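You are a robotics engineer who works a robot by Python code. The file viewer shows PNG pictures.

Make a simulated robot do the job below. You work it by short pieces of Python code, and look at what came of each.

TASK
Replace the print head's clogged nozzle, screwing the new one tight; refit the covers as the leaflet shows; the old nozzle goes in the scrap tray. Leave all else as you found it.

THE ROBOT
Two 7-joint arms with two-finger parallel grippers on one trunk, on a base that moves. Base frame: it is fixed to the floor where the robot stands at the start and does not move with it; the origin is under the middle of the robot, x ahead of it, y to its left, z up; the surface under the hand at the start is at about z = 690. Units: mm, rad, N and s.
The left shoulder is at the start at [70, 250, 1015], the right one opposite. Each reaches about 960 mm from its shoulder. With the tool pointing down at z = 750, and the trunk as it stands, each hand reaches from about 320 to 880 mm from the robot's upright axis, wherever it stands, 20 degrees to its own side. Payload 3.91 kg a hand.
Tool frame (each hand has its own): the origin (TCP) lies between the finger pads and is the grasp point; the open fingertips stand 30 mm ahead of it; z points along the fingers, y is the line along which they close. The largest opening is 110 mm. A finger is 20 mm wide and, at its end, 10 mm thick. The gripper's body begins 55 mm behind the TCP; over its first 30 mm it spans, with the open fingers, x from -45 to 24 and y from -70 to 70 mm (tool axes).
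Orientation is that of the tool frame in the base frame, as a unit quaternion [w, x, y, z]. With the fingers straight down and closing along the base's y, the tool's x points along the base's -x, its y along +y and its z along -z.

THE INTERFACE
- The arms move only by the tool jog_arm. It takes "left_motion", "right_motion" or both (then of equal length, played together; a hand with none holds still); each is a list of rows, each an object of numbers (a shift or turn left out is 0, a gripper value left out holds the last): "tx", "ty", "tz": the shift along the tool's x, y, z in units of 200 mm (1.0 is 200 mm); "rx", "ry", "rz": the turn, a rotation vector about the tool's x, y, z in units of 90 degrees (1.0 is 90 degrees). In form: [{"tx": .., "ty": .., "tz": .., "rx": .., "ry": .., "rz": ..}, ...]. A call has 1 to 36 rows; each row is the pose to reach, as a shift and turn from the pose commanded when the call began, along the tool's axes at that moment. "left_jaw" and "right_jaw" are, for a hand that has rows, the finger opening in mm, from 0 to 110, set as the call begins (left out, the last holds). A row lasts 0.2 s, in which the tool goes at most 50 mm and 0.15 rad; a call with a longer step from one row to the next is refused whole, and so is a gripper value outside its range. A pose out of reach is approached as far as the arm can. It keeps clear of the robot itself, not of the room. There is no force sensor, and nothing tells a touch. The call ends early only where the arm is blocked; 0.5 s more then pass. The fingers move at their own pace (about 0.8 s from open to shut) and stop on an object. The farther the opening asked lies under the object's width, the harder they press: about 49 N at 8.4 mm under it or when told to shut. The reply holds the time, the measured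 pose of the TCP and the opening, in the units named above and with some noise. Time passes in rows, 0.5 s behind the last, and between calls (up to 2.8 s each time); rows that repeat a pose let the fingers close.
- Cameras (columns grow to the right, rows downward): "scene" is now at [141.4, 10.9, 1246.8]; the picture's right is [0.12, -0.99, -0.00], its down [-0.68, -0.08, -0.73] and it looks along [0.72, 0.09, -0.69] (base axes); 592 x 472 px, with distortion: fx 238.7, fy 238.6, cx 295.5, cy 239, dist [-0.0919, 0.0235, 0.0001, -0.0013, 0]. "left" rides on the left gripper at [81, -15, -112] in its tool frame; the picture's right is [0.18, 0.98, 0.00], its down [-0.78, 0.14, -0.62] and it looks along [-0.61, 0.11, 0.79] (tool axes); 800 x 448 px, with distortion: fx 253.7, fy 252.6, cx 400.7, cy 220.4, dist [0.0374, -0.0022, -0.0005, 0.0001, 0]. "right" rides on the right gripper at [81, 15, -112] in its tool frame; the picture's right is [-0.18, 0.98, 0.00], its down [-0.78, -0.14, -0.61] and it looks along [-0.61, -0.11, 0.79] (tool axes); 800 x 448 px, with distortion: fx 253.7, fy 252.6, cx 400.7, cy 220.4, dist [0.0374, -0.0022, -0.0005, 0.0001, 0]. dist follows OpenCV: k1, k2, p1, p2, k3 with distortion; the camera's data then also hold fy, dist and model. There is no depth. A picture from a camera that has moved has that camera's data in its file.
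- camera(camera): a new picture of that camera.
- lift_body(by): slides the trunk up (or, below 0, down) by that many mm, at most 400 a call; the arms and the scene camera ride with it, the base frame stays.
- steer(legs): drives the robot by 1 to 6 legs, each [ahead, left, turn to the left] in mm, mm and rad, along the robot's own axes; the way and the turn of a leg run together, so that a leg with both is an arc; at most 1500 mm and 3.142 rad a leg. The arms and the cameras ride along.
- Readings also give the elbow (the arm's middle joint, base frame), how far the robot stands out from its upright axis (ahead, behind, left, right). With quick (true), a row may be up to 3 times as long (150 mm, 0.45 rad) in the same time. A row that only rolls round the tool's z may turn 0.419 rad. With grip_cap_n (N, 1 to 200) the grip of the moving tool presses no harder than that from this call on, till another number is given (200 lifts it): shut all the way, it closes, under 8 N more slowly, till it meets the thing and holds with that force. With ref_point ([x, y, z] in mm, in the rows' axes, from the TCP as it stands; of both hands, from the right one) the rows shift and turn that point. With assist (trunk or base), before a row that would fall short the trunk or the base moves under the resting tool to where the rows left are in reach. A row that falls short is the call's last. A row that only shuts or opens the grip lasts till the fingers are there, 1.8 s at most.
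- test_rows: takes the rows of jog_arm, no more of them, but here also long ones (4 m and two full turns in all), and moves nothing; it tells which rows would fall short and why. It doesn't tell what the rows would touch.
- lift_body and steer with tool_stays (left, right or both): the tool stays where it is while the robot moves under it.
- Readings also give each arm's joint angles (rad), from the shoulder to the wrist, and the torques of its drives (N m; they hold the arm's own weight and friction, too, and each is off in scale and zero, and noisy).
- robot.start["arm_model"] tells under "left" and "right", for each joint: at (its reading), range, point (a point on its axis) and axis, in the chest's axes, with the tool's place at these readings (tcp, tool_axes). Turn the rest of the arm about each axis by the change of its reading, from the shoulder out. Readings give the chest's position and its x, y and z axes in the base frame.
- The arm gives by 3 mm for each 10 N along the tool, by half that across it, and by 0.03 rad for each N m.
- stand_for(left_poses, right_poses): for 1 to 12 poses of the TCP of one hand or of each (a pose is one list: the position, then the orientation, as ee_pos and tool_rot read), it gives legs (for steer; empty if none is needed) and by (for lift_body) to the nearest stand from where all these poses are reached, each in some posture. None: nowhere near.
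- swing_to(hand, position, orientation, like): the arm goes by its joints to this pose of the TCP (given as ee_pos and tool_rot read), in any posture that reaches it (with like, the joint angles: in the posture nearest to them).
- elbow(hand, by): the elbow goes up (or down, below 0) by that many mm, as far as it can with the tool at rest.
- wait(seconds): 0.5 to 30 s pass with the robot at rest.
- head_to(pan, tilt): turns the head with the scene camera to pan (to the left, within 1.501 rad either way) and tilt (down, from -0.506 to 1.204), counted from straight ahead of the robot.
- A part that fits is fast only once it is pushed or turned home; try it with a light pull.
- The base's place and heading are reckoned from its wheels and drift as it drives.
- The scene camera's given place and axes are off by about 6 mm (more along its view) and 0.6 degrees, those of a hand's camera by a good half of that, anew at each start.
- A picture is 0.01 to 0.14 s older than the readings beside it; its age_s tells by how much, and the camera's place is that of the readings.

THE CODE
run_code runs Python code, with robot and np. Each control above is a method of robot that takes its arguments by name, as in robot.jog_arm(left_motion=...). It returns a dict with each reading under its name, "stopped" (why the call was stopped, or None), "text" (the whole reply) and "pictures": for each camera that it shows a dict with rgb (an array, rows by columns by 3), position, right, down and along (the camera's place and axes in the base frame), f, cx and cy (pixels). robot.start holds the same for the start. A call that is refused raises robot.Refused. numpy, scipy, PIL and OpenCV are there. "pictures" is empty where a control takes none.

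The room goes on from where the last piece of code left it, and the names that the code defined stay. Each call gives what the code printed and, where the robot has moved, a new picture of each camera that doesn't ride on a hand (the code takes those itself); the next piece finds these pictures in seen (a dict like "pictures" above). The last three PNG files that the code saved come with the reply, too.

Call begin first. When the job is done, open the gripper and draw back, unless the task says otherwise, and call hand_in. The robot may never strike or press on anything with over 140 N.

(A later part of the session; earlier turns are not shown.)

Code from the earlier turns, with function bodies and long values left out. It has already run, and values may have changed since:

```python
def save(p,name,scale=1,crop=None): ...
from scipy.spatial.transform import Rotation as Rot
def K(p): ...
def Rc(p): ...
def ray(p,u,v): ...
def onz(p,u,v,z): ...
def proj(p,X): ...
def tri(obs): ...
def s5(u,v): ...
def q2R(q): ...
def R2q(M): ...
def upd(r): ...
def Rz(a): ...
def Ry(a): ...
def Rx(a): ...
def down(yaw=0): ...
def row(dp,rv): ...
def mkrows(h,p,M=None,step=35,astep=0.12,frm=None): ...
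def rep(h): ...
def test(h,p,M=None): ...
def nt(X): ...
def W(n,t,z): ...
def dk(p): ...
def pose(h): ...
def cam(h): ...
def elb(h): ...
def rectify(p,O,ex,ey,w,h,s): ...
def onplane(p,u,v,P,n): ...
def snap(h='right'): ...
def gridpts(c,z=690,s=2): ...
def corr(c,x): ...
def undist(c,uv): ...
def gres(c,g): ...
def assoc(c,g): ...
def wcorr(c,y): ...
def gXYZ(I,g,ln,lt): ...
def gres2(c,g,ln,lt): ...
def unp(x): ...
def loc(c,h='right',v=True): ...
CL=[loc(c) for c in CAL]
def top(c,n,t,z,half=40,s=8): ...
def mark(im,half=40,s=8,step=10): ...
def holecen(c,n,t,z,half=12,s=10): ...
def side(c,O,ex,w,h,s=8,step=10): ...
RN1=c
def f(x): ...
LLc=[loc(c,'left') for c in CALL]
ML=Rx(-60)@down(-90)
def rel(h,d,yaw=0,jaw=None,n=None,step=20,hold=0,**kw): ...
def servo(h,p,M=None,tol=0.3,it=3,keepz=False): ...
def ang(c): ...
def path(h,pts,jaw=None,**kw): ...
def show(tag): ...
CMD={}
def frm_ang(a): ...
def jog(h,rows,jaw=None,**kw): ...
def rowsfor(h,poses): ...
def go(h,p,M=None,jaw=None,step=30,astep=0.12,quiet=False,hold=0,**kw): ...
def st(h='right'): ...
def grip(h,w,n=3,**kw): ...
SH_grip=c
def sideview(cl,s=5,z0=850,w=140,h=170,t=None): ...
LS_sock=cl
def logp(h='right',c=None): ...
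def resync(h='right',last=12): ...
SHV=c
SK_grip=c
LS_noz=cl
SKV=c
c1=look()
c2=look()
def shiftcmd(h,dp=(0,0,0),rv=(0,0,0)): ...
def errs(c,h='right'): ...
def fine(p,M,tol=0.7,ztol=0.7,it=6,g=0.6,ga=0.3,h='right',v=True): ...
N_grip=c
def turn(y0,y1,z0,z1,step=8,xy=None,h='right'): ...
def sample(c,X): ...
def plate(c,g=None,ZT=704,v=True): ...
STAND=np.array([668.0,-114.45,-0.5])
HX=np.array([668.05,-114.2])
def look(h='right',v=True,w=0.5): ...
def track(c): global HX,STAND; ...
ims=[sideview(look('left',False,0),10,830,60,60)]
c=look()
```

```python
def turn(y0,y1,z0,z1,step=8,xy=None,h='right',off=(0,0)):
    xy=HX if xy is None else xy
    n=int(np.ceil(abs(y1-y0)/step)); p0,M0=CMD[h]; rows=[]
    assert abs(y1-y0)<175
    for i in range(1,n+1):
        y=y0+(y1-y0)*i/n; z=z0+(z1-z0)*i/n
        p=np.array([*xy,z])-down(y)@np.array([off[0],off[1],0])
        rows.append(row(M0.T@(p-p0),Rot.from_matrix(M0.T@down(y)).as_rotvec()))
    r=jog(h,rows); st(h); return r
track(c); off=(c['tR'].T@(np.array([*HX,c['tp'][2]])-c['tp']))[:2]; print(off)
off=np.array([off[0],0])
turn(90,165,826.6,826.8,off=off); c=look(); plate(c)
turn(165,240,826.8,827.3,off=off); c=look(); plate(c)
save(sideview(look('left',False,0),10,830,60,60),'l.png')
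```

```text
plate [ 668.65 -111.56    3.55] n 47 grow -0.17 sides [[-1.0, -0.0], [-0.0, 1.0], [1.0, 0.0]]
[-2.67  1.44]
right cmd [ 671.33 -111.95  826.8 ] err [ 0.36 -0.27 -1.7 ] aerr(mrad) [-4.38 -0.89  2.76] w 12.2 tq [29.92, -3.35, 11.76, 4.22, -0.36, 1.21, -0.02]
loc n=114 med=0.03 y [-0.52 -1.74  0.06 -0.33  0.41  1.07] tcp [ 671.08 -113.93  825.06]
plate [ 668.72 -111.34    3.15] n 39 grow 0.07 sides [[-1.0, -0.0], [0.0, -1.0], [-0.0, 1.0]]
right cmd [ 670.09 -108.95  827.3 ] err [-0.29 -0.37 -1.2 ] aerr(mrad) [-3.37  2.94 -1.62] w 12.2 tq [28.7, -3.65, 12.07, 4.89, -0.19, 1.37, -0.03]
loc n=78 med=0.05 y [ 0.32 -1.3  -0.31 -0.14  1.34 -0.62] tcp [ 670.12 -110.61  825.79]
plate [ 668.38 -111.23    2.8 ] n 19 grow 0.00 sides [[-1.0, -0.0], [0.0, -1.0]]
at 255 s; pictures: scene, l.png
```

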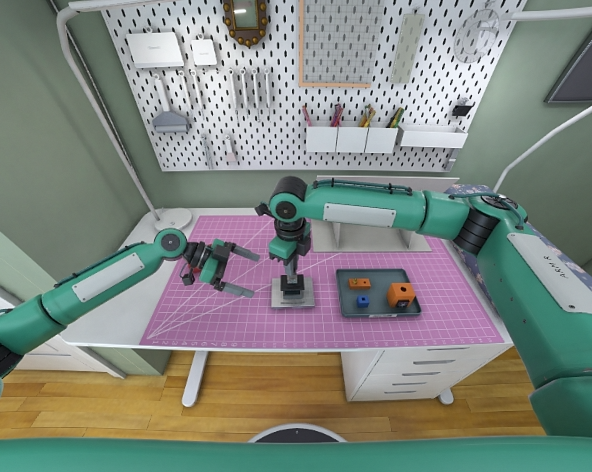

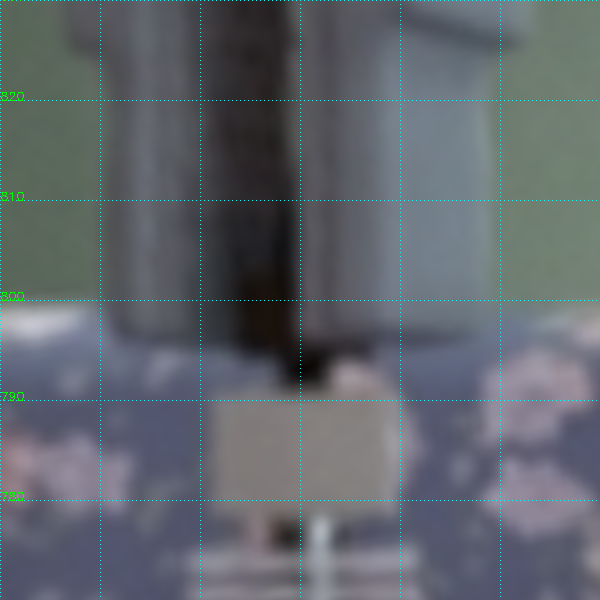

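```python
def pulltest(y,dz=2):
    p,Mm=CMD['right']; z0=pose('right')[0][2]
    go('right',[p[0],p[1],z0+dz+1.2],Mm,step=1,hold=1); c=look(); z1=pose('right')[0][2]
    print('pull: rose',z1-z0); return z1-z0
def stroke(zg):
    p,Mm=CMD['right']; go('right',[p[0],p[1],pose('right')[0][2]+0.3],Mm,quiet=True)
    grip('right',30)
    turn(240,80,zg+2,zg+2,step=16); turn(80,0,zg+2,zg+1,step=16); c=look(); track(c); turn(0,-80,zg+1,zg,step=16)
    c=fine([*HX,zg],down(-80),tol=1.0,ztol=1.0,g=0.4,ga=0.2)
    im=sideview(look('left',False,0),10,830,60,60)
    grip('right',0,grip_cap_n=50); c=look()
    off=(c['tR'].T@(np.array([*HX,c['tp'][2]])-c['tp']))[:2]; print('off',off); off[1]=0
    z=c['tp'][2]
    turn(-80,80,z+0.3,z+1,off=off); c=look(); plate(c)
    turn(80,240,z+1,z+1.5,off=off); c=look(); plate(c)
    return im
d=pulltest(240)
if d<1.2:
    im=stroke(825); d=pulltest(240)
    save(np.hstack([im,sideview(look('left',False,0),10,830,60,60)]),'l.png')
else: save(sideview(look('left',False,0),10,830,60,60),'l.png')
```

```text
right cmd [ 670.09 -108.95  829.3 ] err [-1.85  0.37 -2.6 ] aerr(mrad) [-7.07  1.42 -1.62] w 12.2 tq [31.06, -3.5, 13.27, 5.07, 0.02, 1.18, -0.04]
loc n=78 med=0.05 y [-0.45 -0.54 -0.12 -0.97  0.93  0.  ] tcp [ 667.78 -109.11  826.58]
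pull: rose 0.6000000000000227
right cmd [ 670.09 -108.95  827.  ] err [-1.27  1.35  0.1 ] aerr(mrad) [ 3.7   1.52 -1.62] w 30.3 tq [26.42, -1.08, 9.37, 4.34, -0.14, 0.34, 0.0]
Traceback (most recent call last):
  File "code48", line 20, in <module>
    im=stroke(825); d=pulltest(240)
  File "code48", line 9, in stroke
    turn(240,80,zg+2,zg+2,step=16); turn(80,0,zg+2,zg+1,step=16); c=look(); track(c); turn(0,-80,zg+1,zg,step=16)
    ~~~~^^^^^^^^^^^^^^^^^^^^^^^^^^
  File "code47", line 10, in turn
    r=jog(h,rows); st(h); return r
  File "code27", line 11, in jog
    r=upd(robot.jog_arm(**a,**kw))
          ~~~~~~~~~~~~~^^^^^^^^^^
Refused: row 1 steps farther than a row can; nothing moved
at 258 s; pictures: scene
```

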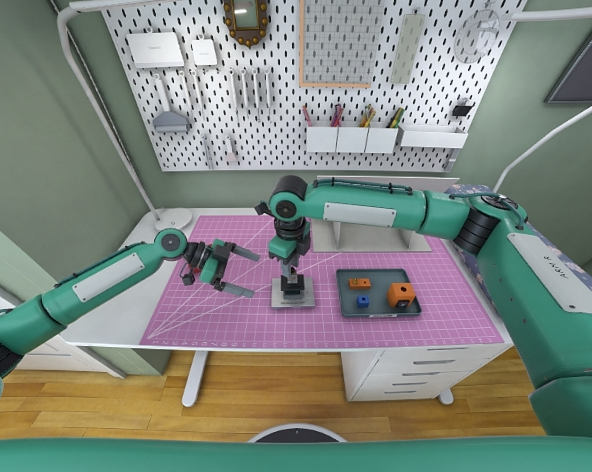

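```python
def stroke(zg,opened=False):
    if not opened:
        p,Mm=CMD['right']; go('right',[p[0],p[1],pose('right')[0][2]+0.3],Mm,quiet=True)
        grip('right',30)
    go('right',[*HX,zg+1],down(240),quiet=True)
    turn(240,80,zg+1,zg+1,step=16); turn(80,0,zg+1,zg+1,step=16); c=look(); track(c)
    go('right',[*HX,zg],down(0),quiet=True); turn(0,-80,zg,zg,step=16)
    c=fine([*HX,zg],down(-80),tol=1.0,ztol=1.0,g=0.4,ga=0.2)
    im=sideview(look('left',False,0),10,830,60,60)
    grip('right',0,grip_cap_n=50); c=look()
    off=(c['tR'].T@(np.array([*HX,c['tp'][2]])-c['tp']))[:2]; print('off',off); off[1]=0
    z=c['tp'][2]
    turn(-80,80,z+0.3,z+1,off=off); c=look(); plate(c)
    turn(80,240,z+1,z+1.5,off=off); c=look(); plate(c)
    return im
im=stroke(825,True); d=pulltest(240)
save(np.hstack([im,sideview(look('left',False,0),10,830,60,60)]),'l.png')
```

```text
right cmd [ 668.75 -111.26  826.  ] err [1.35 0.41 0.9 ] aerr(mrad) [-1.69 -1.07 -0.56] w 30.3 tq [26.02, -2.32, 8.8, 4.67, -0.22, 0.33, 0.0]
right cmd [ 668.75 -111.26  826.  ] err [0.86 1.68 1.2 ] aerr(mrad) [-1.98  0.27 -0.21] w 30.3 tq [26.37, -2.22, 9.24, 5.21, -0.15, 0.32, -0.08]
loc n=120 med=0.04 y [-0.5  -1.41 -0.62 -0.24  0.84  0.1 ] tcp [ 668.83 -110.91  826.68]
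plate [ 668.39 -111.41    2.64] n 42 grow -0.21 sides [[0.0, -1.0], [-0.0, 1.0], [1.0, 0.0]]
right cmd [ 668.49 -111.11  825.  ] err [0.23 1.26 2.7 ] aerr(mrad) [-3.09 -5.52  2.06] w 30.3 tq [26.73, -1.48, 8.74, 6.08, -0.19, 0.46, 0.0]
  fine 0 d [1.09 2.57 2.52] a [-3.46 -6.53  5.06]
  fine 1 d [-0.77  0.49  1.26] a [-3.87 -4.53  5.13]
  fine 2 d [-1.62 -1.25  0.52] a [-3.5  -6.74  4.16]
  fine 3 d [-0.66 -0.14 -2.52] a [-1.3   3.88 -2.58]
  fine 4 d [ 1.49  2.42 -0.51] a [ 0.7   1.9  -3.98]
  fine 5 d [ 0.7  -0.86  1.17] a [ 0.32  1.55 -3.89]
  fine 6 d [-0.22 -0.93 -0.64] a [ 2.16  2.73 -2.58]
right cmd [ 668.49 -111.11  825.  ] err [ 0.1   0.05 -0.5 ] aerr(mrad) [-2.7   2.96 -2.39] w 12.1 tq [25.9, -3.04, 8.65, 6.81, 0.4, 0.34, -0.06]
loc n=111 med=0.05 y [-0.6   0.55 -0.39 -0.28  0.29  0.57] tcp [ 667.99 -110.51  824.11]
off [-0.68  0.39]
right cmd [ 668.37 -111.78  825.11] err [ 0.09  0.24 -0.21] aerr(mrad) [ 1.07 -1.69 -0.56] w 12.1 tq [26.8, -1.27, 9.34, 5.44, 0.06, 0.23, -0.01]
loc n=126 med=0.05 y [ 1.22 -0.06 -0.78  0.26 -0.93  0.19] tcp [ 669.68 -111.6   824.12]
plate [ 667.93 -111.14    2.85] n 46 grow -0.15 sides [[-1.0, -0.0], [-0.0, 1.0], [1.0, 0.0]]
right cmd [ 668.83 -110.52  825.61] err [ 0.93 -0.44 -0.21] aerr(mrad) [-1.85 -0.76  1.18] w 12.1 tq [27.48, -2.77, 10.04, 4.32, -0.17, 0.9, 0.01]
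loc n=78 med=0.05 y [ 0.03 -0.4   0.56 -0.04  0.74 -0.39] tcp [ 669.79 -111.37  825.96]
plate [ 668.33 -111.17    2.82] n 19 grow -0.00 sides [[-1.0, -0.0], [0.0, -1.0]]
right cmd [ 668.83 -110.52  828.6 ] err [-1.15  0.65 -0.4 ] aerr(mrad) [-1.85 -0.76 -2.84] w 12.1 tq [26.44, -0.96, 9.44, 4.73, -0.21, 0.45, -0.07]
loc n=79 med=0.05 y [-0.   -0.12 -0.66  0.67  1.06 -0.42] tcp [ 667.64 -110.1   827.44]
pull: rose 2.7000000000000455
at 285 s; pictures: scene, l.png
```

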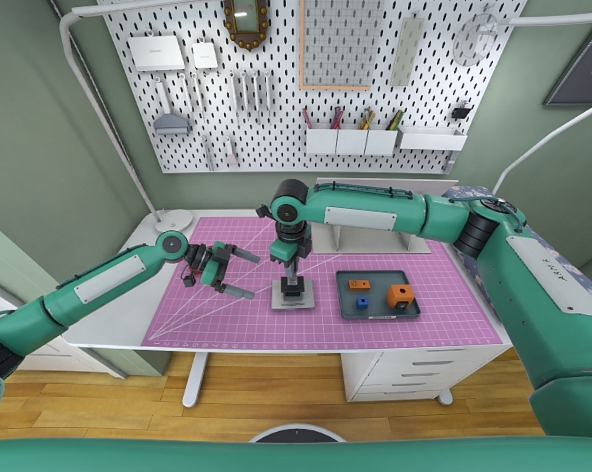

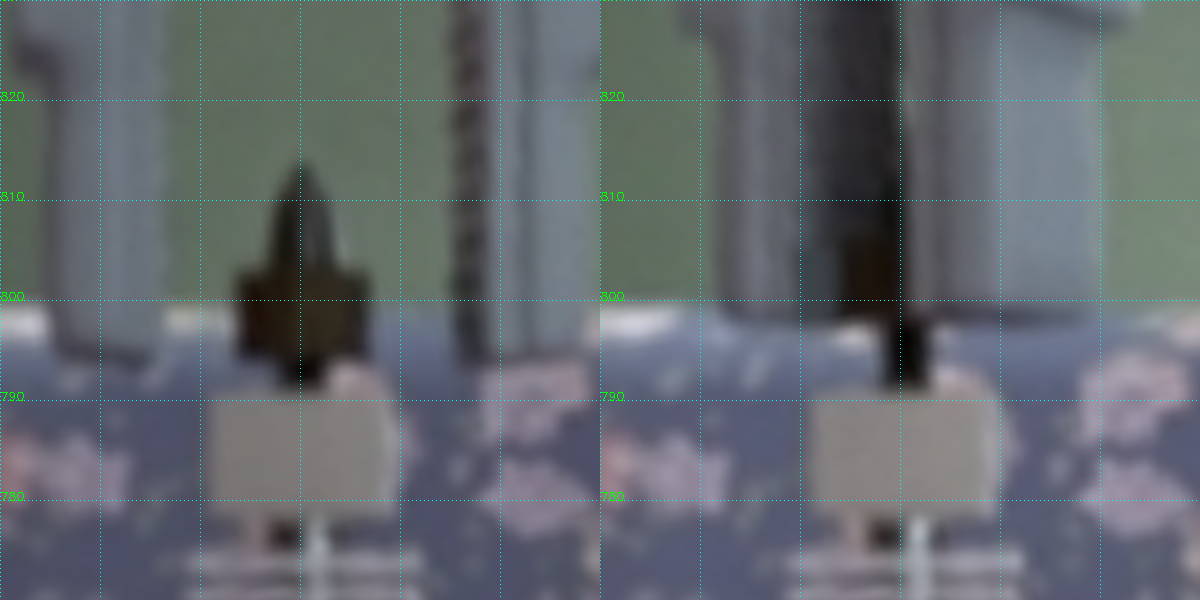

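```python
p,Mm=CMD['right']
go('right',[p[0]-0.5,p[1],842],Mm,step=3)
go('right',[*HX,842],down(240),quiet=True); turn(240,90,842,842,step=16); c=look()
cl=look('left',False,0); save(sideview(cl,14,840,60,65),'l.png')
save(np.hstack([mark(top(cc,790,170,716,80,4),80,4,20) for cc in (LLc[0],LLc[1],LLc[3])]),'b.png')
save(c,'r.png',5,(300,120,500,280))
```

```text
right cmd [ 668.33 -110.52  842.  ] err [-1.2   0.18  0.5 ] aerr(mrad) [-1.85 -0.76 -2.84] w 12.1 tq [26.77, -0.9, 9.48, 4.35, -0.08, 0.36, -0.08]
right cmd [ 668.49 -111.11  842.  ] err [ 0.18  1.48 -0.6 ] aerr(mrad) [-1.21  1.59  1.15] w 12.1 tq [27.0, -1.87, 9.46, 4.37, -0.05, 0.41, -0.08]
loc n=144 med=0.06 y [ 1.35 -0.27 -0.04  0.26 -0.59 -0.59] tcp [ 670.08 -110.43  842.76]
at 290 s; pictures: scene, l.png, b.png, r.png
```

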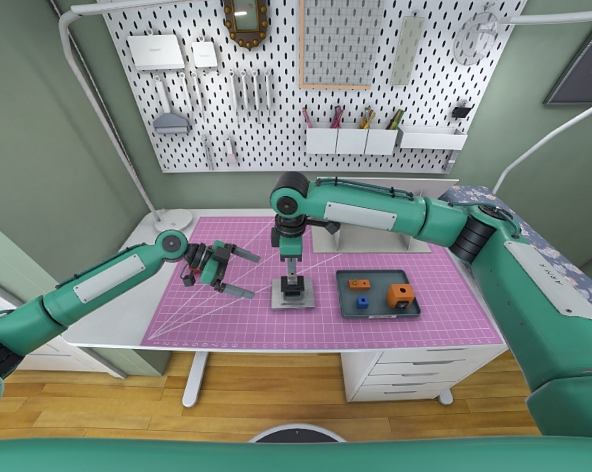

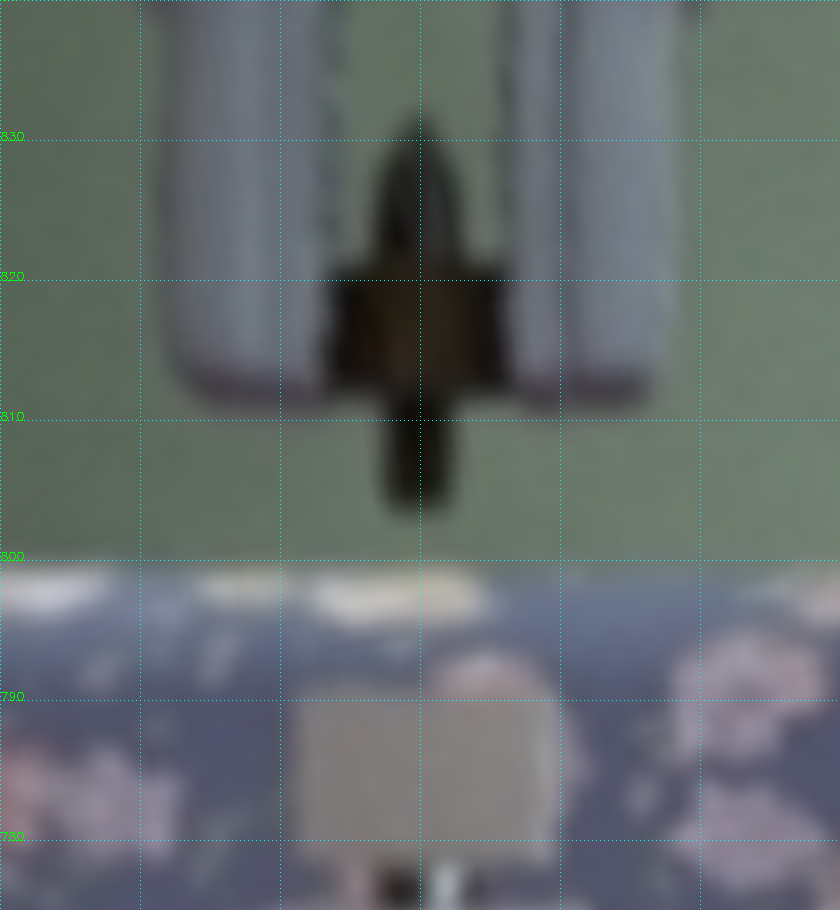

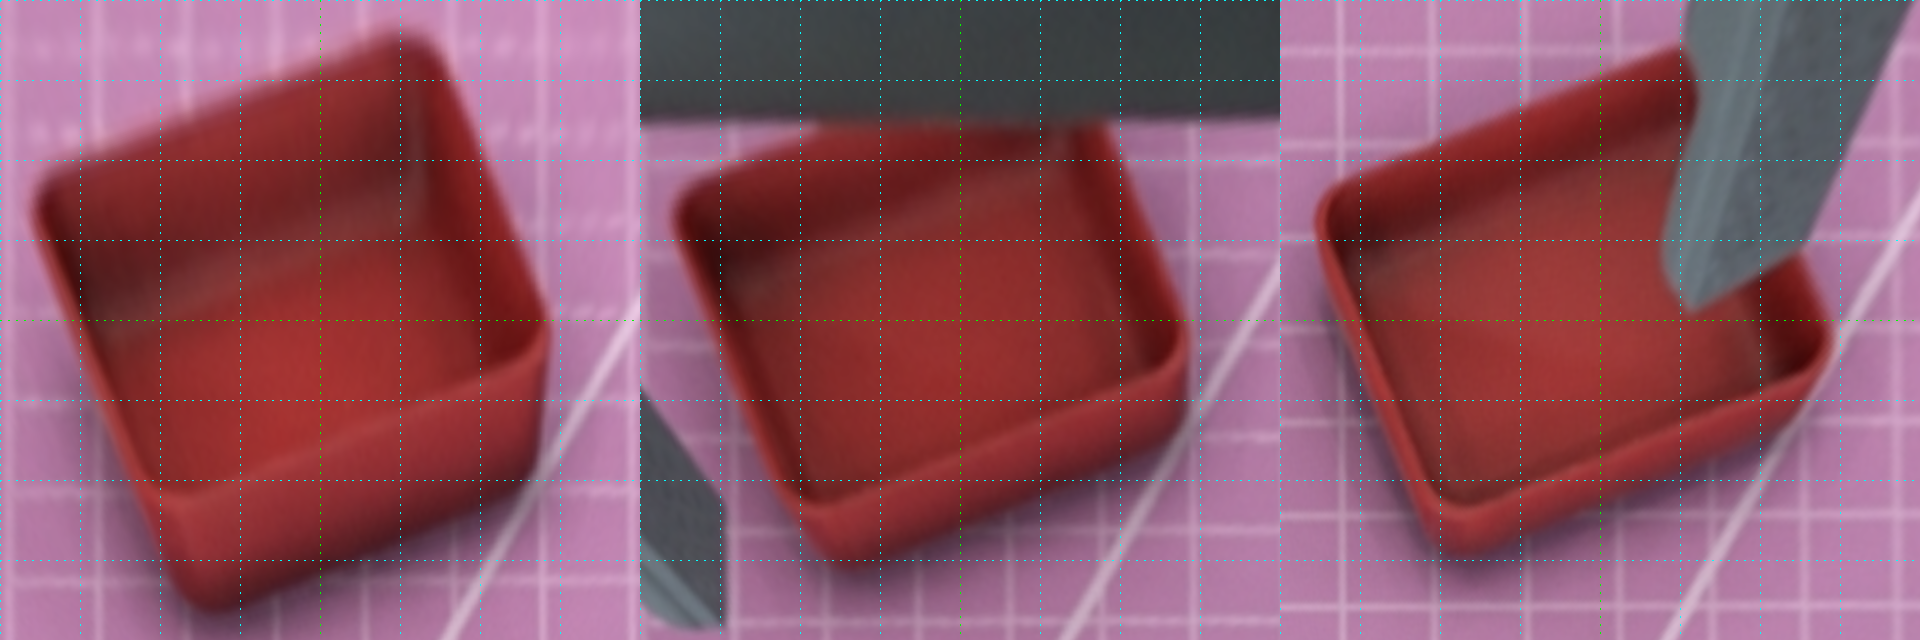

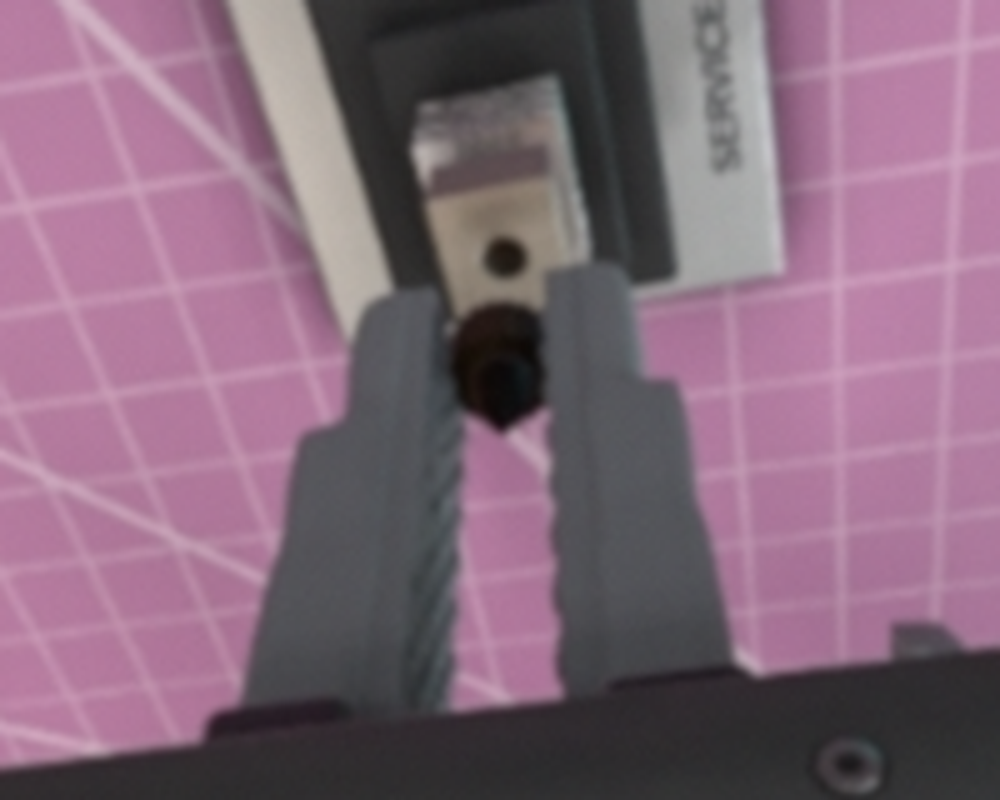

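```python
def he(c): return c['tR'].T@(c['position']-c['tp']), c['tR'].T@Rc(c)
Hs=CL+[SH_grip,SK_grip,N_grip,c1,c2,SHV,SKV,RN1,c]
for cc in Hs: print(he(cc)[0],end=' ')
print()
def toolcam(c):
    q=dict(c); p,Mm=he(c); q['position']=p; q['right'],q['down'],q['along']=Mm.T; return q
tc=toolcam(c)
save(mark(rectify(tc,np.array([15,-15,21.]),np.array([0,1.,0]),np.array([-1.,0,0]),30,30,20),15,20,5),'b.png')
print(tri([holecen(c,668.5,-111,791,5)]*1+[(c,300+505/5,120+257/5)]) if False else onz(c,300+505/5-0.4,120+257/5-0.4,791))
for k in range(4):
    cc=look(w=0); 
cl=look('left',True,0); save(sideview(cl,14,840,60,65),'l.png')
```

```text
[  83.73   15.88 -114.4 ] [  85.04   13.74 -113.09] [  84.48   15.1  -114.76] [  84.52   15.98 -111.68] [  84.8    17.05 -113.3 ] [  84.98   16.46 -113.66] [  83.81   14.23 -114.66] [  84.97   16.25 -114.06] [  84.28   15.49 -114.31] [  84.98   15.94 -114.34] [  87.23   16.12 -115.23] [  85.7    14.55 -114.9 ] [  86.13   16.05 -114.12] [  85.02   15.   -114.48] [  85.17   16.   -114.92] [  85.05   14.93 -114.01] [  85.91   14.22 -113.98] [  84.75   17.19 -114.31] [  86.55   15.77 -115.85] [  84.65   16.83 -112.94] 
[ 667.84 -111.65  791.  ]
loc n=145 med=0.06 y [ 1.36 -0.27 -0.03  0.26 -0.57 -0.59] tcp [ 670.09 -110.44  842.77]
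loc n=144 med=0.06 y [ 1.35 -0.27 -0.03  0.28 -0.56 -0.6 ] tcp [ 670.09 -110.44  842.77]
loc n=145 med=0.06 y [ 1.35 -0.27 -0.03  0.25 -0.56 -0.6 ] tcp [ 670.08 -110.43  842.77]
loc n=145 med=0.07 y [ 1.35 -0.28 -0.04  0.29 -0.59 -0.62] tcp [ 670.08 -110.45  842.76]
loc n=88 med=0.05 y [-1.61  0.58 -0.02  0.06 -1.26  0.08] tcp [663.05  11.58 796.08]
at 290 s; pictures: b.png, l.png
```

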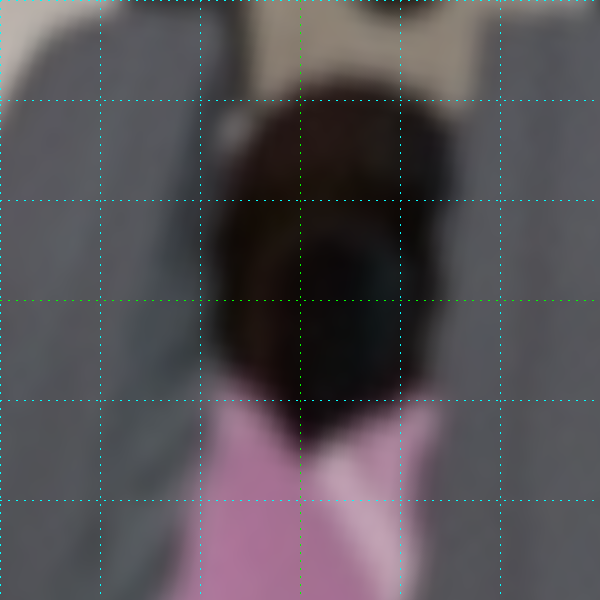

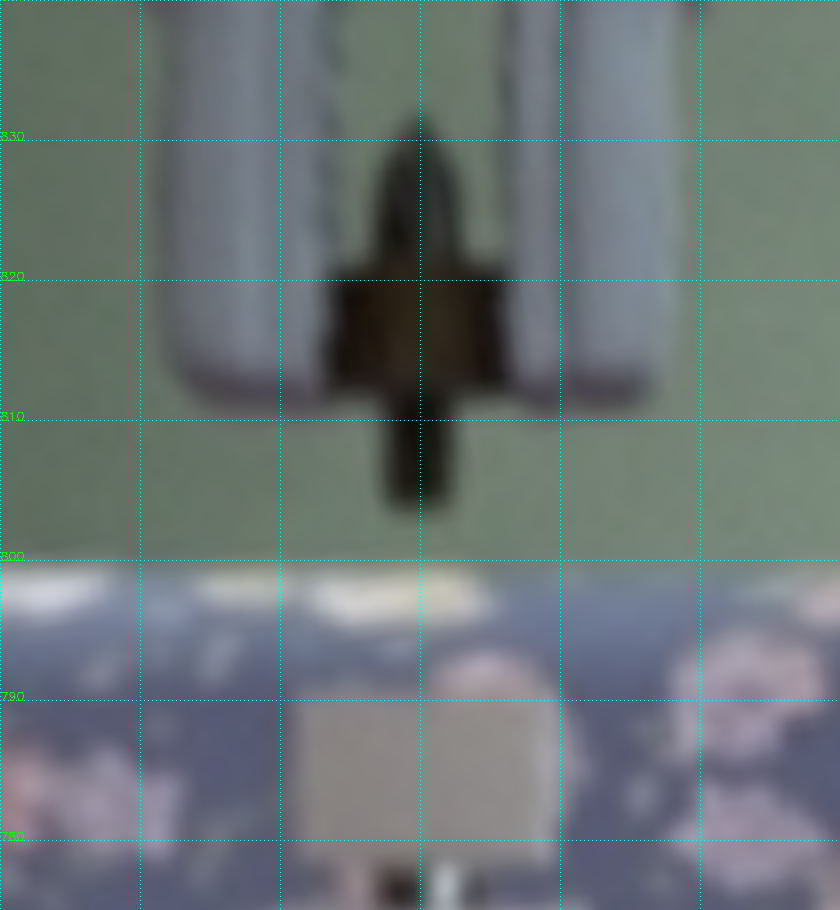

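```python
HE={'right':(np.mean([he(cc)[0] for cc in Hs],0),Rot.from_matrix([he(cc)[1] for cc in Hs]).mean().as_matrix()),
    'left':(np.mean([he(cc)[0] for cc in LLc+[cl,LS_noz,LS_sock]],0),Rot.from_matrix([he(cc)[1] for cc in LLc+[cl,LS_noz,LS_sock]]).mean().as_matrix())}
print(HE['right'][0],HE['left'][0])
def fixtcp(q,h='right'):
    q['tR']=Rc(q)@HE[h][1].T; q['tp']=q['position']-q['tR']@HE[h][0]; return q
def look(h='right',v=True,w=0.5):
    if w: upd(robot.wait(seconds=w))
    q=fixtcp(loc(snap(h),h,False),h)
    if v: print('look',h,'tcp',q['tp'],'vs cmd',*errs(q,h),'n',q['ok'].sum() if 'ok' in q else 0)
    return q
c=look(w=0); OLDH=c
print(fixtcp(dict(N_grip))['tp'],fixtcp(dict(SK_grip))['tp'],fixtcp(dict(SH_grip))['tp'])
go('right',[*HX,880],down(90))
go('left',[665,100,830],ML)
go('left',[540,330,900],Rx(-20)@down(-45))
MS=Rot.from_rotvec(np.radians(25)*np.array([np.sin(np.radians(45)),-np.cos(np.radians(45)),0])).as_matrix()@down(45)
print(MS[:,2])
test('right',[799,177,740]-0*MS[:,2],MS)
```

```text
[  85.09   15.64 -114.15] [  86.57  -12.8  -113.57]
look right tcp [ 668.83 -109.82  841.68] vs cmd [ 0.34  1.29 -0.32] [2.06 1.33 2.52] n 144
[ 668.64 -113.62  822.4 ] [ 666.97 -114.48  810.99] [ 668.98 -114.51  798.08]
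right cmd [ 668.49 -111.11  880.  ] err [-0.65 -1.19 -1.6 ] aerr(mrad) [1.59 1.21 1.15] w 12.1 tq [26.28, -1.9, 9.41, 3.96, -0.1, 0.24, -0.09]
left cmd [665. 100. 830.] err [ 3.04 -2.73 -4.  ] aerr(mrad) [-1.64  3.21  4.74] w 110.0 tq [15.77, 9.65, 9.09, 3.23, 0.69, 0.37, 0.01]
left cmd [540. 330. 900.] err [ 1.67 -4.18 -1.  ] aerr(mrad) [2.25 0.46 7.15] w 110.0 tq [6.98, 12.56, 9.2, -0.93, 0.29, 0.13, -0.04]
[ 0.3   0.3  -0.91]
right hand would fall short: row 8 (row 8: joint 2 at its end (1 is at the shoulder); short by 6.0 mm and 0.017 rad; the last pose is in reach with the trunk moved by -50.0 mm; with assist the robot looks for a place from which the rows are in reach)
at 295 s; pictures: scene
```

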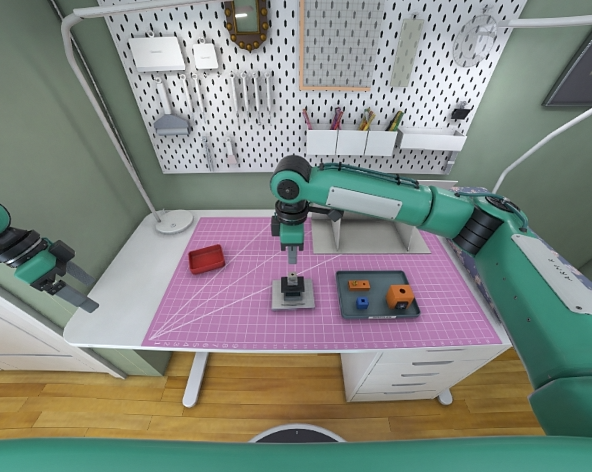

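```python
def lean(az,deg,yaw): return Rot.from_rotvec(np.radians(deg)*np.array([np.sin(np.radians(az)),-np.cos(np.radians(az)),0])).as_matrix()@down(yaw)
print(elb('left'),elb('right'))
for az,deg in [(60,30),(70,35),(70,40)]:
    MS=lean(az,deg,az); tip=np.array([795,172,712.]); print(az,deg,tip-30*MS[:,2]); test('right',tip-30*MS[:,2],MS); test('right',tip-30*MS[:,2]+[0,0,70],MS)
```

```text
[ 196.98  521.82 1072.4 ] [ 592.18 -470.33 1022.4 ]
60 30 [787.5  159.01 737.98]
every row is in reach
every row is in reach
70 35 [789.11 155.83 736.57]
every row is in reach
every row is in reach
70 40 [788.4  153.88 734.98]
every row is in reach
every row is in reach
at 295 s; pictures: scene
```

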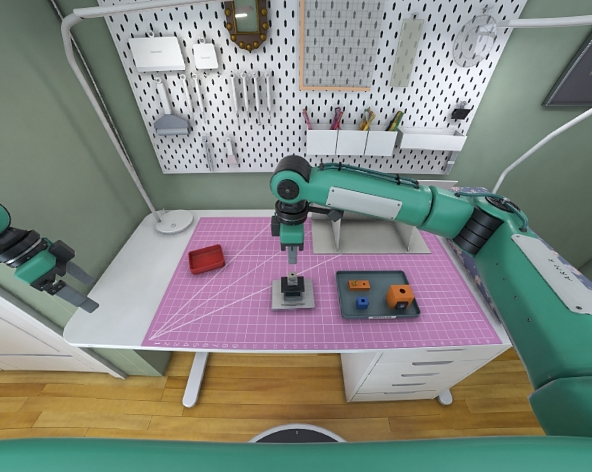

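```python
MS=lean(70,33,70); tip=np.array([798,175,709.]); P=tip-30*MS[:,2]
go('right',[750,60,880],MS)
go('right',P+[0,0,60],MS); c=look(); save(c,'r.png',1.5)
e,a=errs(c); shiftcmd('right',e*0.8)
go('right',P,MS,step=12); c=look(); save(c,'r2.png',1.5); print(c['tp']+30*c['tR'][:,2],elb('right'))
```

```text
right cmd [750.  60. 880.] err [ 2.22  0.87 -1.8 ] aerr(mrad) [ 1.18  0.88 -1.69] w 12.1 tq [27.95, -3.07, 9.01, 6.55, -0.26, 0.98, 0.0]
right cmd [792.41 159.65 794.16] err [-0.72 -1.13 -0.46] aerr(mrad) [3.14 1.26 0.03] w 12.1 tq [28.95, -5.37, 7.34, 7.1, 0.02, 0.89, -0.09]
look right tcp [790.47 159.92 792.06] vs cmd [-1.94  0.27 -2.1 ] [3.75 4.46 2.03] n 33
right cmd [792.41 159.65 734.16] err [0.97 0.89 3.64] aerr(mrad) [3.14 1.26 0.03] w 12.1 tq [27.89, -6.71, 6.64, 7.9, 0.07, 0.96, -0.07]
look right tcp [792.14 160.84 735.85] vs cmd [-0.27  1.19  1.69] [4.25 3.72 1.51] n 15
[797.61 176.31 710.73] [ 559.26 -251.49  915.8 ]
at 301 s; pictures: scene, r.png, r2.png
```

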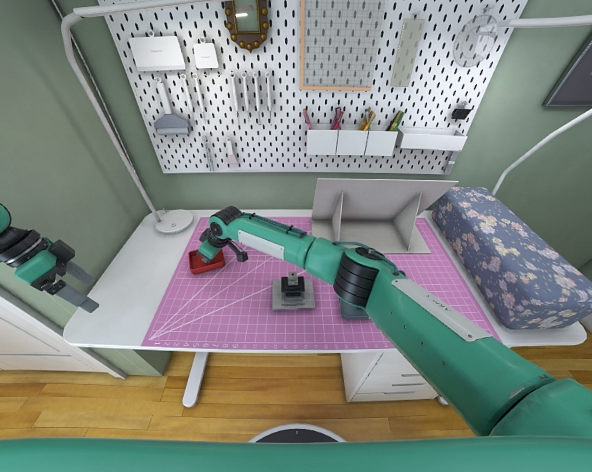

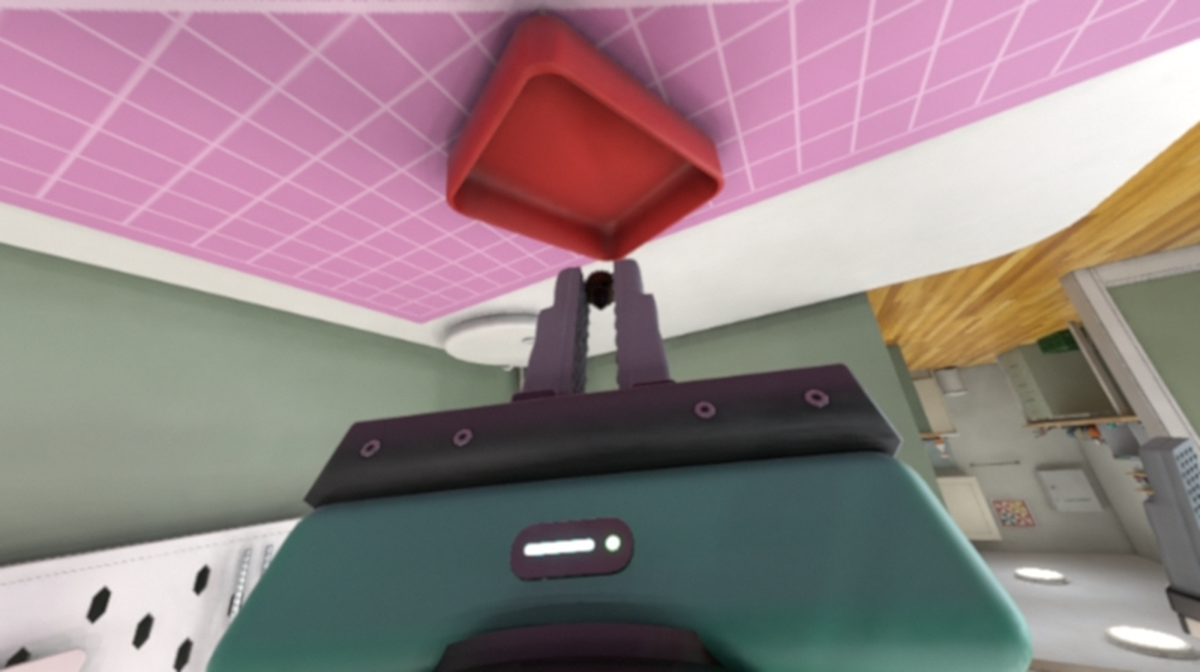

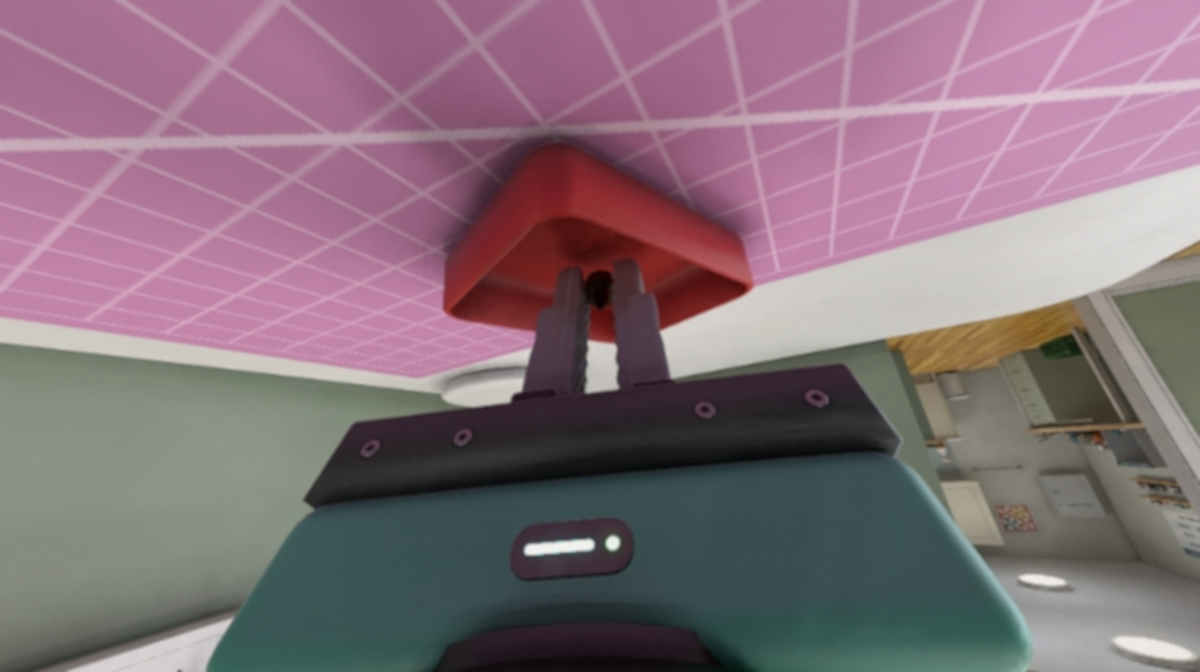

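```python
go('right',P-[0,0,4],MS,step=2)
grip('right',28); upd(robot.wait(seconds=1))
go('right',P+[0,0,70],MS,step=15); c=look(); save(c,'r.png',3,(250,0,550,250))
go('right',[750,60,880],MS)
go('right',[690,-113,870],down(0)); c1=look(); HV=[c1]; plate(c1)
```

```text
right cmd [792.41 159.65 730.16] err [0.67 0.56 2.34] aerr(mrad) [3.14 1.26 0.03] w 12.1 tq [28.04, -7.02, 6.22, 7.91, -0.1, 0.94, -0.03]
right cmd [792.41 159.65 730.16] err [0.67 0.56 1.84] aerr(mrad) [1.76 2.7  1.82] w 28.4 tq [28.12, -6.25, 6.18, 7.8, -0.04, 0.89, -0.04]
right cmd [792.41 159.65 804.16] err [-0.05 -0.18  2.14] aerr(mrad) [1.76 2.7  1.82] w 28.4 tq [28.61, -4.98, 7.12, 6.84, -0.01, 0.91, -0.08]
look right tcp [792.5  160.37 804.34] vs cmd [0.08 0.73 0.18] [3.19 5.56 1.95] n 30
right cmd [750.  60. 880.] err [ 1.49 -0.28  1.5 ] aerr(mrad) [ 2.32 -1.32 -0.77] w 28.4 tq [28.07, -3.21, 9.12, 6.1, -0.1, 0.82, -0.1]
right cmd [ 690. -113.  870.] err [-0.49 -0.05  2.1 ] aerr(mrad) [0.27 1.98 3.75] w 28.4 tq [27.53, -2.14, 9.35, 4.61, -0.05, 0.27, 0.0]
look right tcp [ 688.53 -112.25  872.54] vs cmd [-1.47  0.75  2.54] [-1.33 -0.14  1.06] n 143
plate [ 668.08 -111.34    2.68] n 61 grow -0.17 sides [[0.0, -1.0], [-0.0, 1.0], [1.0, 0.0]]
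at 310 s; pictures: scene, r.png
```

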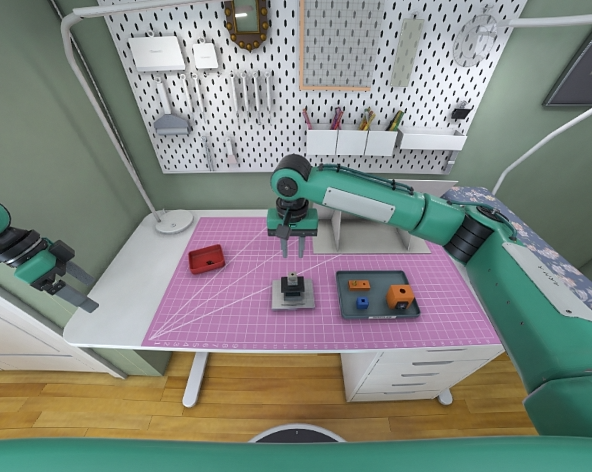

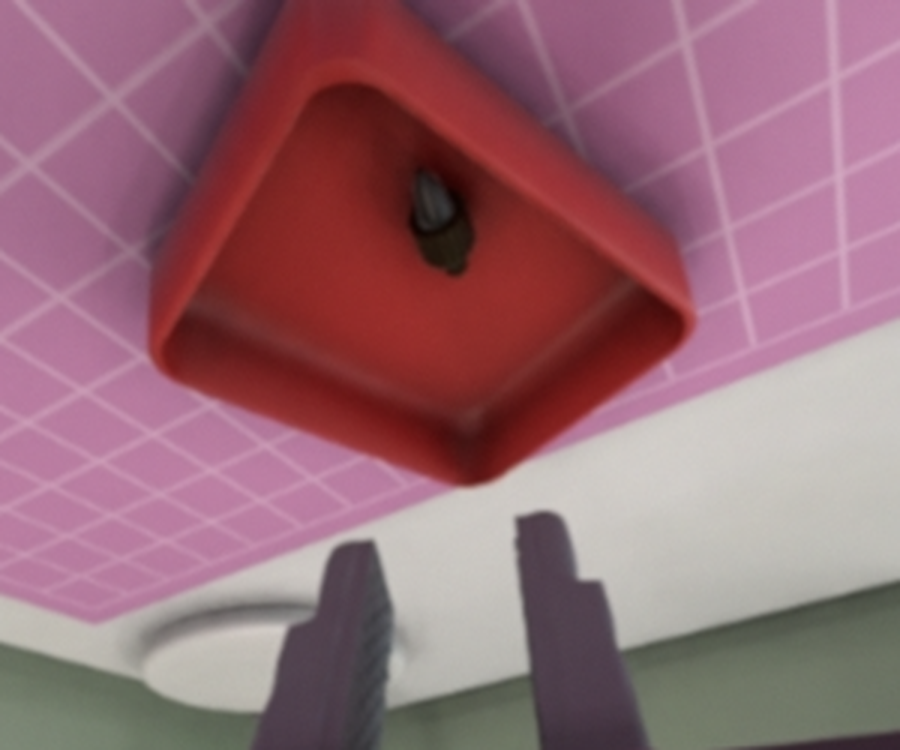

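```python
go('right',[675,-111,840],down(0)); HV.append(look())
go('right',[668,-111,845],down(90)); HV.append(look())
go('right',[668,-111,845],down(170)); HV.append(look())
obs=[holecen(cc,668.2,-111.2,791,5.5,20) for cc in HV]; X,res=tri(obs); print(X,res); HOLE=X
save(np.hstack([mark(top(cc,X[0],X[1],X[2],15,14),15,14,5) for cc in HV]),'b.png')
go('right',[690,-294,850],down(90))
go('right',[694.7,-294.1,790],down(0)); NV1=look()
go('left',[665,100,850],ML); go('left',[668,10,797],ML)
save(np.hstack([mark(top(cc,694.7,-294.1,720.3,15,14),15,14,5) for cc in (CL[0],CL[7],CL[8],NV1)]),'b1.png')
```

```text
right cmd [ 675. -111.  840.] err [-0.08 -0.03  2.9 ] aerr(mrad) [-1.98  0.27  1.77] w 28.4 tq [26.31, -1.66, 9.22, 5.38, -0.13, 0.39, -0.06]
look right tcp [ 674.78 -111.62  841.87] vs cmd [-0.22 -0.62  1.87] [-1.3   0.04  1.28] n 140
right cmd [ 668. -111.  845.] err [2.33 0.61 1.2 ] aerr(mrad) [ 3.64 -4.77  1.15] w 28.4 tq [26.8, -2.32, 9.52, 4.35, -0.11, 0.31, 0.0]
look right tcp [ 669.69 -110.84  846.3 ] vs cmd [1.69 0.16 1.3 ] [ 1.36  1.28 -2.62] n 142
right cmd [ 668. -111.  845.] err [2.11 0.56 1.  ] aerr(mrad) [-0.44 -1.95  1.52] w 28.4 tq [26.42, -1.74, 9.27, 4.39, -0.07, 0.25, -0.01]
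look right tcp [ 668.36 -109.94  846.63] vs cmd [0.36 1.06 1.63] [-0.19 -3.68 -3.32] n 137
[ 668.07 -110.99  789.96] [0.08, 0.15, 0.1, 0.15]
right cmd [ 690. -294.  850.] err [-0.21  0.07  2.1 ] aerr(mrad) [-0.    0.    1.15] w 28.4 tq [24.32, -0.66, 8.95, 4.02, -0.18, 0.25, -0.09]
right cmd [ 694.7 -294.1  790. ] err [ 1.19  0.88 -0.1 ] aerr(mrad) [ 1.07  7.93 -0.21] w 28.4 tq [24.69, 0.18, 9.47, 5.17, -0.06, 0.28, -0.04]
look right tcp [ 696.5  -294.53  790.55] vs cmd [ 1.8  -0.43  0.55] [0.6  5.18 0.4 ] n 131
left cmd [665. 100. 850.] err [ 0.41 -3.26 -1.2 ] aerr(mrad) [1.21 0.68 1.13] w 110.0 tq [14.53, 9.88, 8.54, 3.31, 0.67, 0.5, 0.01]
left cmd [668.  10. 797.] err [ 3.31 -3.51 -0.3 ] aerr(mrad) [ 1.07 -0.34  4.95] w 110.0 tq [16.88, 8.02, 8.92, 4.42, 0.64, 0.56, -0.05]
at 329 s; pictures: scene, b.png, b1.png
```

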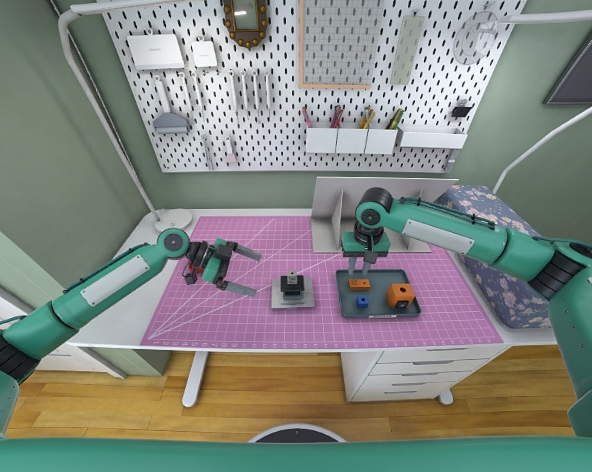

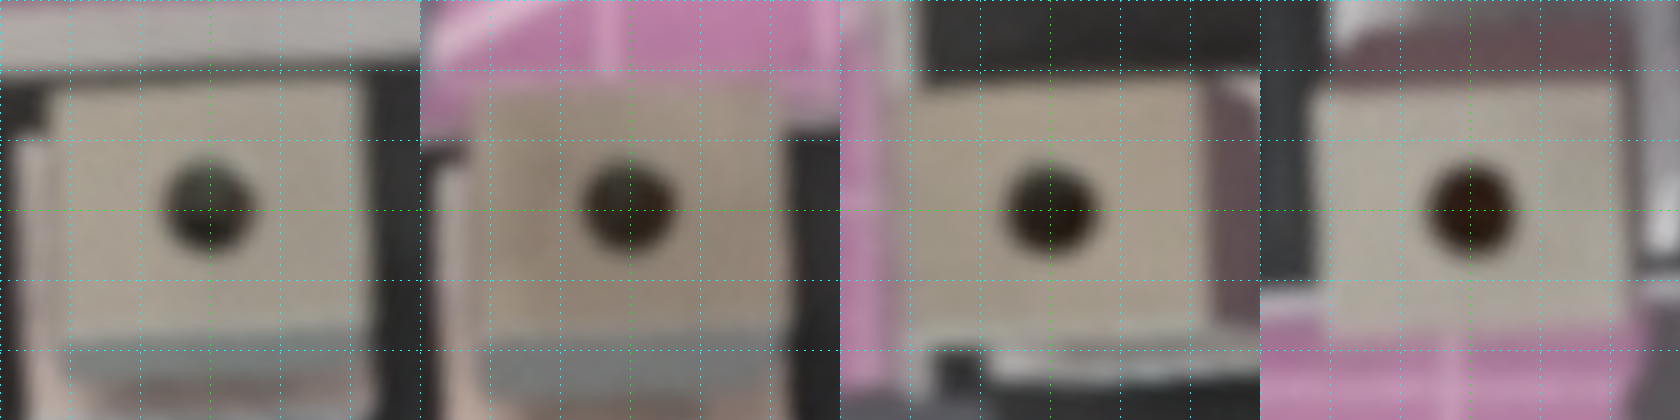

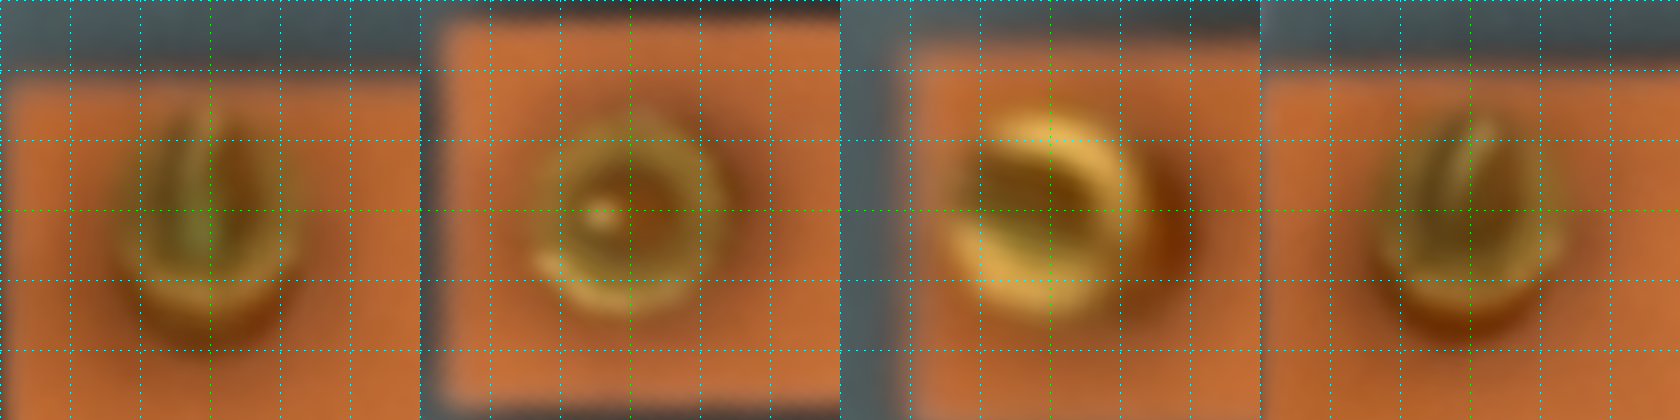

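```python
NZ=np.array([694.4,-293.9])
e,a=errs(NV1); shiftcmd('right',(0.7,0,1.0),(0,1.5,0))
go('right',[*NZ,755],down(0),step=12); c=look()
go('right',[*NZ,743.3],down(0),step=4)
c=fine([*NZ,743.3],down(0),tol=0.6,ztol=0.6,g=0.6,ga=0.4,it=8)
save(c,'r.png',5,(300,120,500,280))
```

```text
right cmd [ 694.4 -293.9  755. ] err [ 3.78 -0.05 -0.6 ] aerr(mrad) [ 1.45 -4.23  1.77] w 28.4 tq [23.94, 1.21, 8.86, 6.05, -0.21, 0.46, -0.01]
look right tcp [ 697.23 -293.62  753.82] vs cmd [ 2.83  0.28 -1.18] [ 1.21 -2.86  1.  ] n 106
right cmd [ 694.4 -293.9  743.3] err [-0.03  0.06 -0.6 ] aerr(mrad) [ 1.45 -4.23  1.77] w 28.4 tq [24.96, 0.77, 9.2, 6.12, -0.19, 0.36, -0.03]
  fine 0 d [ 1.3  -0.2  -0.14] a [ 1.08 -2.98  0.92]
  fine 1 d [1.09 0.03 0.07] a [ 1.1  -3.14  0.94]
  fine 2 d [-1.12  0.24  0.12] a [ 1.13 -2.75  0.84]
  fine 3 d [-0.3  -0.59  0.29] a [ 1.27 -2.85  0.84]
  fine 4 d [ 0.58 -0.16 -0.47] a [0.75 6.97 0.73]
  fine 5 d [ 0.15  0.05 -0.25] a [ 0.67 -0.81  0.8 ]
at 337 s; pictures: scene, r.png
```

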